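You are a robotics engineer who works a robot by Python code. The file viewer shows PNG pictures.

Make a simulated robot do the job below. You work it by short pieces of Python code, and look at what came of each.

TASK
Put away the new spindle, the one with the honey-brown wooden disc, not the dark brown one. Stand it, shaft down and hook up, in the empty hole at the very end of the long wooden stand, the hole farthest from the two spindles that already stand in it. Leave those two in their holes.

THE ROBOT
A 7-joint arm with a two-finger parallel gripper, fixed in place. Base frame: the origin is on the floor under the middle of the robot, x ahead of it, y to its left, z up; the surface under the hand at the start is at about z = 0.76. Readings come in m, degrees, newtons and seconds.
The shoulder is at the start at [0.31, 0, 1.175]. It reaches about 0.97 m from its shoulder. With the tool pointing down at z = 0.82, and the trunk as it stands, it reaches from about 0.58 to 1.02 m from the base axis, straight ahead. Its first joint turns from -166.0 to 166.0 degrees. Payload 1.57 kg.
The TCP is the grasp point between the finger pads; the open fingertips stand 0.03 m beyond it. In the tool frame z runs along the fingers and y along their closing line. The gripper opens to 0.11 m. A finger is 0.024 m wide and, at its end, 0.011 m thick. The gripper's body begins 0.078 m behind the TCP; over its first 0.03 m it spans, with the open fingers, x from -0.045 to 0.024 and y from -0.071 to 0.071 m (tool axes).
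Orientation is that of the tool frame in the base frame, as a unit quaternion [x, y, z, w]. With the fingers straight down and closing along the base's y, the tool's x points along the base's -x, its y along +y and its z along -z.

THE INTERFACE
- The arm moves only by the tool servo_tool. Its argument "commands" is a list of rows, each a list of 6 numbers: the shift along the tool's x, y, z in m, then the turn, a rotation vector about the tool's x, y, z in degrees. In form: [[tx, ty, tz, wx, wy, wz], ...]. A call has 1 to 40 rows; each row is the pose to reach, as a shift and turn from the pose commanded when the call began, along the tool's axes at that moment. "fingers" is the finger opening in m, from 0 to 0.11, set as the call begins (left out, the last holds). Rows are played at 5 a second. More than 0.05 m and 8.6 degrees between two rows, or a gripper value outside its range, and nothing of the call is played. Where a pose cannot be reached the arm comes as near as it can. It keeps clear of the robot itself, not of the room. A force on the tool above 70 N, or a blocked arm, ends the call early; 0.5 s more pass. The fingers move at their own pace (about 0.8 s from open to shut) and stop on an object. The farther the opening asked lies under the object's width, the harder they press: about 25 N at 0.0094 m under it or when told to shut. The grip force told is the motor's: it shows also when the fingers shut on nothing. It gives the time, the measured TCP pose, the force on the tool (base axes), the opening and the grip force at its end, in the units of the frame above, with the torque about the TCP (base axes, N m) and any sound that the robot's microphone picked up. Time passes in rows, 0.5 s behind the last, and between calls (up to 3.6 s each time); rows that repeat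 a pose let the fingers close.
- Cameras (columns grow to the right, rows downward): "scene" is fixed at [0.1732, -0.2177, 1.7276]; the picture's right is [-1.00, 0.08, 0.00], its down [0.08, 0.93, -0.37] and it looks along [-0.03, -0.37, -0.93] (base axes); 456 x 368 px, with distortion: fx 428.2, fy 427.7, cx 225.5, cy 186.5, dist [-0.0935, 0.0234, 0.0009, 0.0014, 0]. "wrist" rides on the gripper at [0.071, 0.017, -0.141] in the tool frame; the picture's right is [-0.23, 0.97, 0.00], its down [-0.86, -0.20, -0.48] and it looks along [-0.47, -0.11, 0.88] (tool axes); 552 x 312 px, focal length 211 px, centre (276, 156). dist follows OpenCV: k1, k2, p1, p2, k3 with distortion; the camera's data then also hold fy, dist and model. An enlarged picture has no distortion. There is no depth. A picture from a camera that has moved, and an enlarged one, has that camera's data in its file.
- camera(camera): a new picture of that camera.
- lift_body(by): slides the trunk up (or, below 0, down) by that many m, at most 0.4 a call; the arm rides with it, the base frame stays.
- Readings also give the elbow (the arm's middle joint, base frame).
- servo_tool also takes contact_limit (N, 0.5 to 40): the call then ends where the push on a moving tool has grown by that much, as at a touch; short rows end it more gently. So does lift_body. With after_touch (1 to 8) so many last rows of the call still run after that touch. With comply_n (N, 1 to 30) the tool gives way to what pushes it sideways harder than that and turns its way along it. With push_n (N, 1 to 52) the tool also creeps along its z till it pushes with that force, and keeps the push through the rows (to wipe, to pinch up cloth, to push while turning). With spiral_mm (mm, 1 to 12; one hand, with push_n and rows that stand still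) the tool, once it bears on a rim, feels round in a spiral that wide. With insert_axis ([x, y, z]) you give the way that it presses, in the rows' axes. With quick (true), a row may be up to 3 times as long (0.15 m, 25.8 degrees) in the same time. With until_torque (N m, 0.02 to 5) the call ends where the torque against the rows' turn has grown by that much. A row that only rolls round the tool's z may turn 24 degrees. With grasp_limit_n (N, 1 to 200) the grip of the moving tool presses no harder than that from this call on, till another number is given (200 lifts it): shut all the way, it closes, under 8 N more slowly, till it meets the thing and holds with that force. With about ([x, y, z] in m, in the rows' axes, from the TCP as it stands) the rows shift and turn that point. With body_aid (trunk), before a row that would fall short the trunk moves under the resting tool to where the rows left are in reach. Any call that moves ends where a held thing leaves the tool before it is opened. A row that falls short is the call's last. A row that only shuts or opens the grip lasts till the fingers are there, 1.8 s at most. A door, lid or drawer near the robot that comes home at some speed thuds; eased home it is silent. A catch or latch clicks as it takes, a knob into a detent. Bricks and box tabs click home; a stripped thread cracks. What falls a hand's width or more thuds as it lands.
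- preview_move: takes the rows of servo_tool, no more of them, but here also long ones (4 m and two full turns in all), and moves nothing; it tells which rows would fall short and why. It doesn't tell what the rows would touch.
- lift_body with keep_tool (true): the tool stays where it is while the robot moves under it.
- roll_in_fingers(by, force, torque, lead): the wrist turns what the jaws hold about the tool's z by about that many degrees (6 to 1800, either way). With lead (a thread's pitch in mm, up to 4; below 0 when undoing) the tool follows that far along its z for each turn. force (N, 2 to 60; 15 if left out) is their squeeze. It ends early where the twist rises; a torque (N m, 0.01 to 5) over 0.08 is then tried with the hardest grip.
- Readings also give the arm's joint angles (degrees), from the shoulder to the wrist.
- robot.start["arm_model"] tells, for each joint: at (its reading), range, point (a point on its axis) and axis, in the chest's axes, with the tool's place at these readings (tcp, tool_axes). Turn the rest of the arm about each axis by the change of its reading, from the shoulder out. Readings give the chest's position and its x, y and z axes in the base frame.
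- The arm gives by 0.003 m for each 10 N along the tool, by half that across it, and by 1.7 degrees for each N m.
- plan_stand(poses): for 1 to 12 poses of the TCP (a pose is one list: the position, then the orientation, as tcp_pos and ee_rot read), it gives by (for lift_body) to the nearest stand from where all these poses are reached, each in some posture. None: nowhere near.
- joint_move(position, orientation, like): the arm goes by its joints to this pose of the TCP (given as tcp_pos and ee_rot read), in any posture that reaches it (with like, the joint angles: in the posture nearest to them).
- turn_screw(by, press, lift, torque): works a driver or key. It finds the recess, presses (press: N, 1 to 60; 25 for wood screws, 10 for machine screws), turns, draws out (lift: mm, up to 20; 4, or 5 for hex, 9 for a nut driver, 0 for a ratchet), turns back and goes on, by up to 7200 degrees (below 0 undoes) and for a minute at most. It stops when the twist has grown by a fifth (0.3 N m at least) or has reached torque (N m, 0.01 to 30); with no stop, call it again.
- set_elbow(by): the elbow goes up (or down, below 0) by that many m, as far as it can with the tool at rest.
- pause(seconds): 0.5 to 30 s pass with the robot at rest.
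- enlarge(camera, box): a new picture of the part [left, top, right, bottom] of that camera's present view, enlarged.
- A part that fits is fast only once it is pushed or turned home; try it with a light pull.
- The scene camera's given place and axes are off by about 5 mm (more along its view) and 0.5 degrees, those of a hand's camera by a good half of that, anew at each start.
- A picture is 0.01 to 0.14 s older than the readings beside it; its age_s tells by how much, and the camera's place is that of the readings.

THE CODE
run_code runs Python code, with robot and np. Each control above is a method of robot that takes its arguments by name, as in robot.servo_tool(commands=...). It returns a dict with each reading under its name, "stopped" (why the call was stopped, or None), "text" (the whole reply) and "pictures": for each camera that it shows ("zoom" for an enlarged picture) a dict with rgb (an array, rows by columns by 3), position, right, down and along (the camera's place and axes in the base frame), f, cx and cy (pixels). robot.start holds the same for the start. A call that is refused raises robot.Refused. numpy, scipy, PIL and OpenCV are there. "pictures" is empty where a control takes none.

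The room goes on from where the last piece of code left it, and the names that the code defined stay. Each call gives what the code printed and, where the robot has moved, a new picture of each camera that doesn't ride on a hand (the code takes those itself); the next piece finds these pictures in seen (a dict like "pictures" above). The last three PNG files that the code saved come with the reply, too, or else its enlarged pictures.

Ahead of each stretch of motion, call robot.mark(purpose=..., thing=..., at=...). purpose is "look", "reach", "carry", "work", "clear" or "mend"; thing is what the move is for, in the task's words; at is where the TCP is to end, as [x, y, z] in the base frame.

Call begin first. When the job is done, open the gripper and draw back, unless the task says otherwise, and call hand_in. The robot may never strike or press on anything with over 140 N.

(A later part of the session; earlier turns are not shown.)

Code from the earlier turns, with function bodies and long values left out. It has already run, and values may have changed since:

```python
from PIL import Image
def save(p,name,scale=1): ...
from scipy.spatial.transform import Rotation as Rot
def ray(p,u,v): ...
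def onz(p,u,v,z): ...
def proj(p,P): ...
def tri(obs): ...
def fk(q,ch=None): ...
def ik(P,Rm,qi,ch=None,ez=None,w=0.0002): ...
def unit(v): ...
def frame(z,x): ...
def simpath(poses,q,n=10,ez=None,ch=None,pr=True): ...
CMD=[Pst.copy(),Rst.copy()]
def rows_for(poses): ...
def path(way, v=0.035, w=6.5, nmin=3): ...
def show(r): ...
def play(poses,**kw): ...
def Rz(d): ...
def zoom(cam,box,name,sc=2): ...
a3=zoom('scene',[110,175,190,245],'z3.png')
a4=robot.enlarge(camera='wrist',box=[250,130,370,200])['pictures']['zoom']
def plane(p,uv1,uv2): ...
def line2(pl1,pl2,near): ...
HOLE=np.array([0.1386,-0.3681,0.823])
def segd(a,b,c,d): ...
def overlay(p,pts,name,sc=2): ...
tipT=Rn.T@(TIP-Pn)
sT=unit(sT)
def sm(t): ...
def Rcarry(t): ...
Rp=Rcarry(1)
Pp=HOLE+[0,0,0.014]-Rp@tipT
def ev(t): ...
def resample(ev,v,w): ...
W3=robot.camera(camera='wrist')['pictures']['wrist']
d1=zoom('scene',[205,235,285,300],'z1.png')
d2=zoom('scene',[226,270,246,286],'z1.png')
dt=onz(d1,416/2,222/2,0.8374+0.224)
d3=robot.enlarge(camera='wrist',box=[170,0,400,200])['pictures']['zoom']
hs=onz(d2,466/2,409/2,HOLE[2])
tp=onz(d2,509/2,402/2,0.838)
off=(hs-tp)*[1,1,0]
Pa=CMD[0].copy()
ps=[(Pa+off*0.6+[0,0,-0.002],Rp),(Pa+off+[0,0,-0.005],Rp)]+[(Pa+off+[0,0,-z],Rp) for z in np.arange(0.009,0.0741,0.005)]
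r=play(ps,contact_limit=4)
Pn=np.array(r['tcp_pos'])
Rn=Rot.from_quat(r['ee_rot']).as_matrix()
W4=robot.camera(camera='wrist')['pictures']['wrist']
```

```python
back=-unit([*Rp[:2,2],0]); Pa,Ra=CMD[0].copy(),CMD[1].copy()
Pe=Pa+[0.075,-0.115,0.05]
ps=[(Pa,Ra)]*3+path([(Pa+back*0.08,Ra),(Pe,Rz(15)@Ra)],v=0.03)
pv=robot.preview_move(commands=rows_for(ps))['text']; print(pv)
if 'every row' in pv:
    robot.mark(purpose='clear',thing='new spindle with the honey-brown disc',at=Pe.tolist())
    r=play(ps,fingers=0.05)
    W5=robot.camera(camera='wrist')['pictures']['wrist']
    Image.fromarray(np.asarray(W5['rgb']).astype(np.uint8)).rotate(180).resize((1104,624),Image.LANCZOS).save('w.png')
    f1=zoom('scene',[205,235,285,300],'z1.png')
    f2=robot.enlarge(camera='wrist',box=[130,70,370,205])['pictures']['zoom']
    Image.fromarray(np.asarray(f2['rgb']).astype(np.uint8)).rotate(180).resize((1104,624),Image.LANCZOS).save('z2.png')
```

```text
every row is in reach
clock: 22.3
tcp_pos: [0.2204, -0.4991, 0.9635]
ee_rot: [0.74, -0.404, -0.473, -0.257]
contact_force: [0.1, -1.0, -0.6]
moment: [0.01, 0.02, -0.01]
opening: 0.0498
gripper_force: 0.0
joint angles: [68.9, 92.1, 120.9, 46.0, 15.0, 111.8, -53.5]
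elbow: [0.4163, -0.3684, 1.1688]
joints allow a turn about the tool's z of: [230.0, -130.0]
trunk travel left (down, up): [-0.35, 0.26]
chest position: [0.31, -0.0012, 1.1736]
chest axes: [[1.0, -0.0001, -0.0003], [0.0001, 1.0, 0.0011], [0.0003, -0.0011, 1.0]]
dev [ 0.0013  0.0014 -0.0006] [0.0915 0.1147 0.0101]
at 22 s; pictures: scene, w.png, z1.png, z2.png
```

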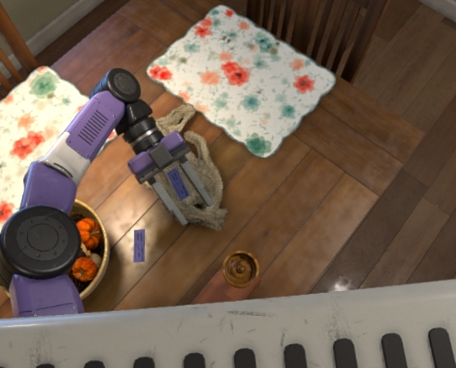

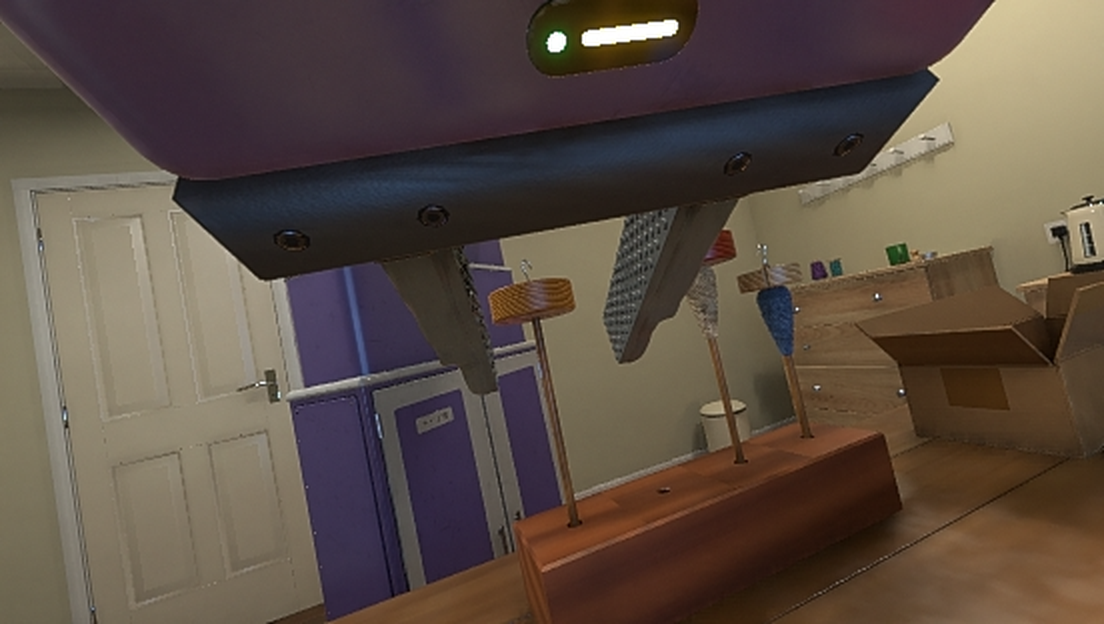

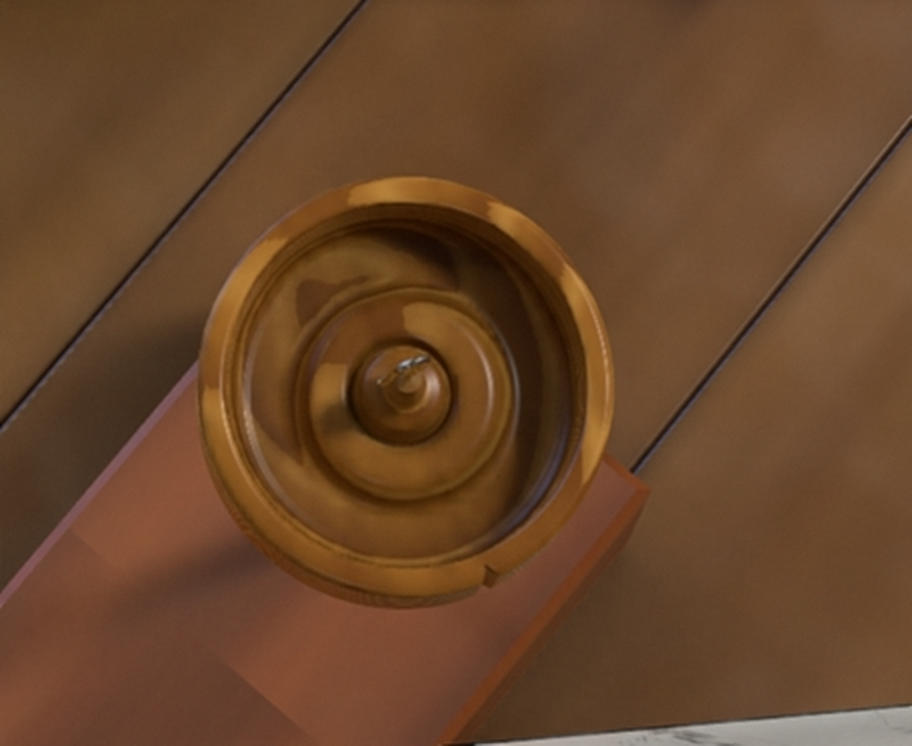

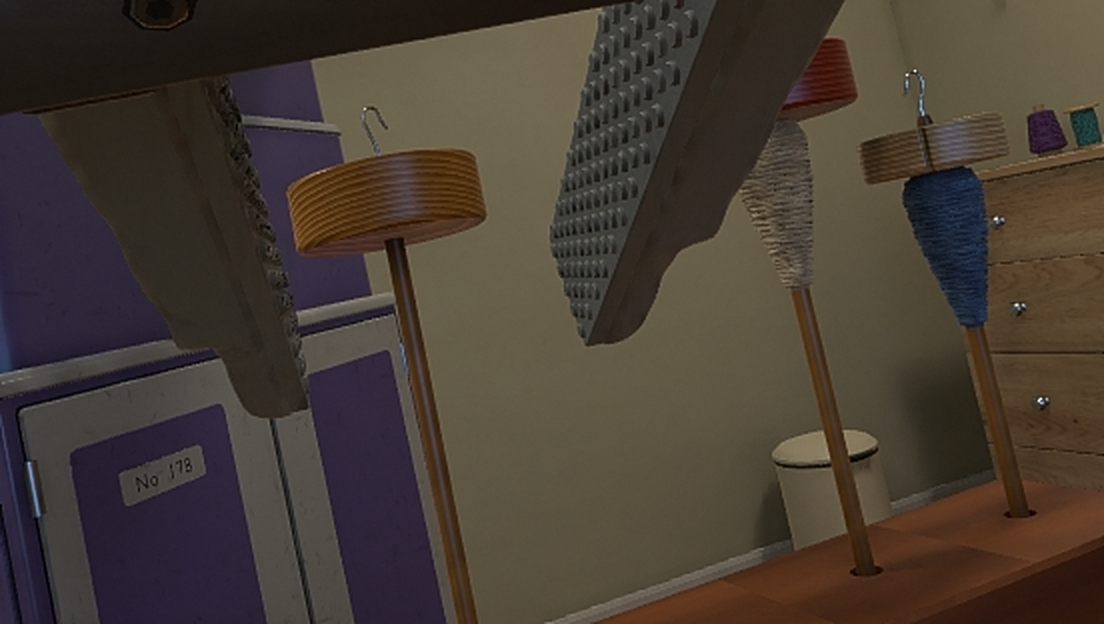

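Request:
hand_in()

```text
Handed in.
```

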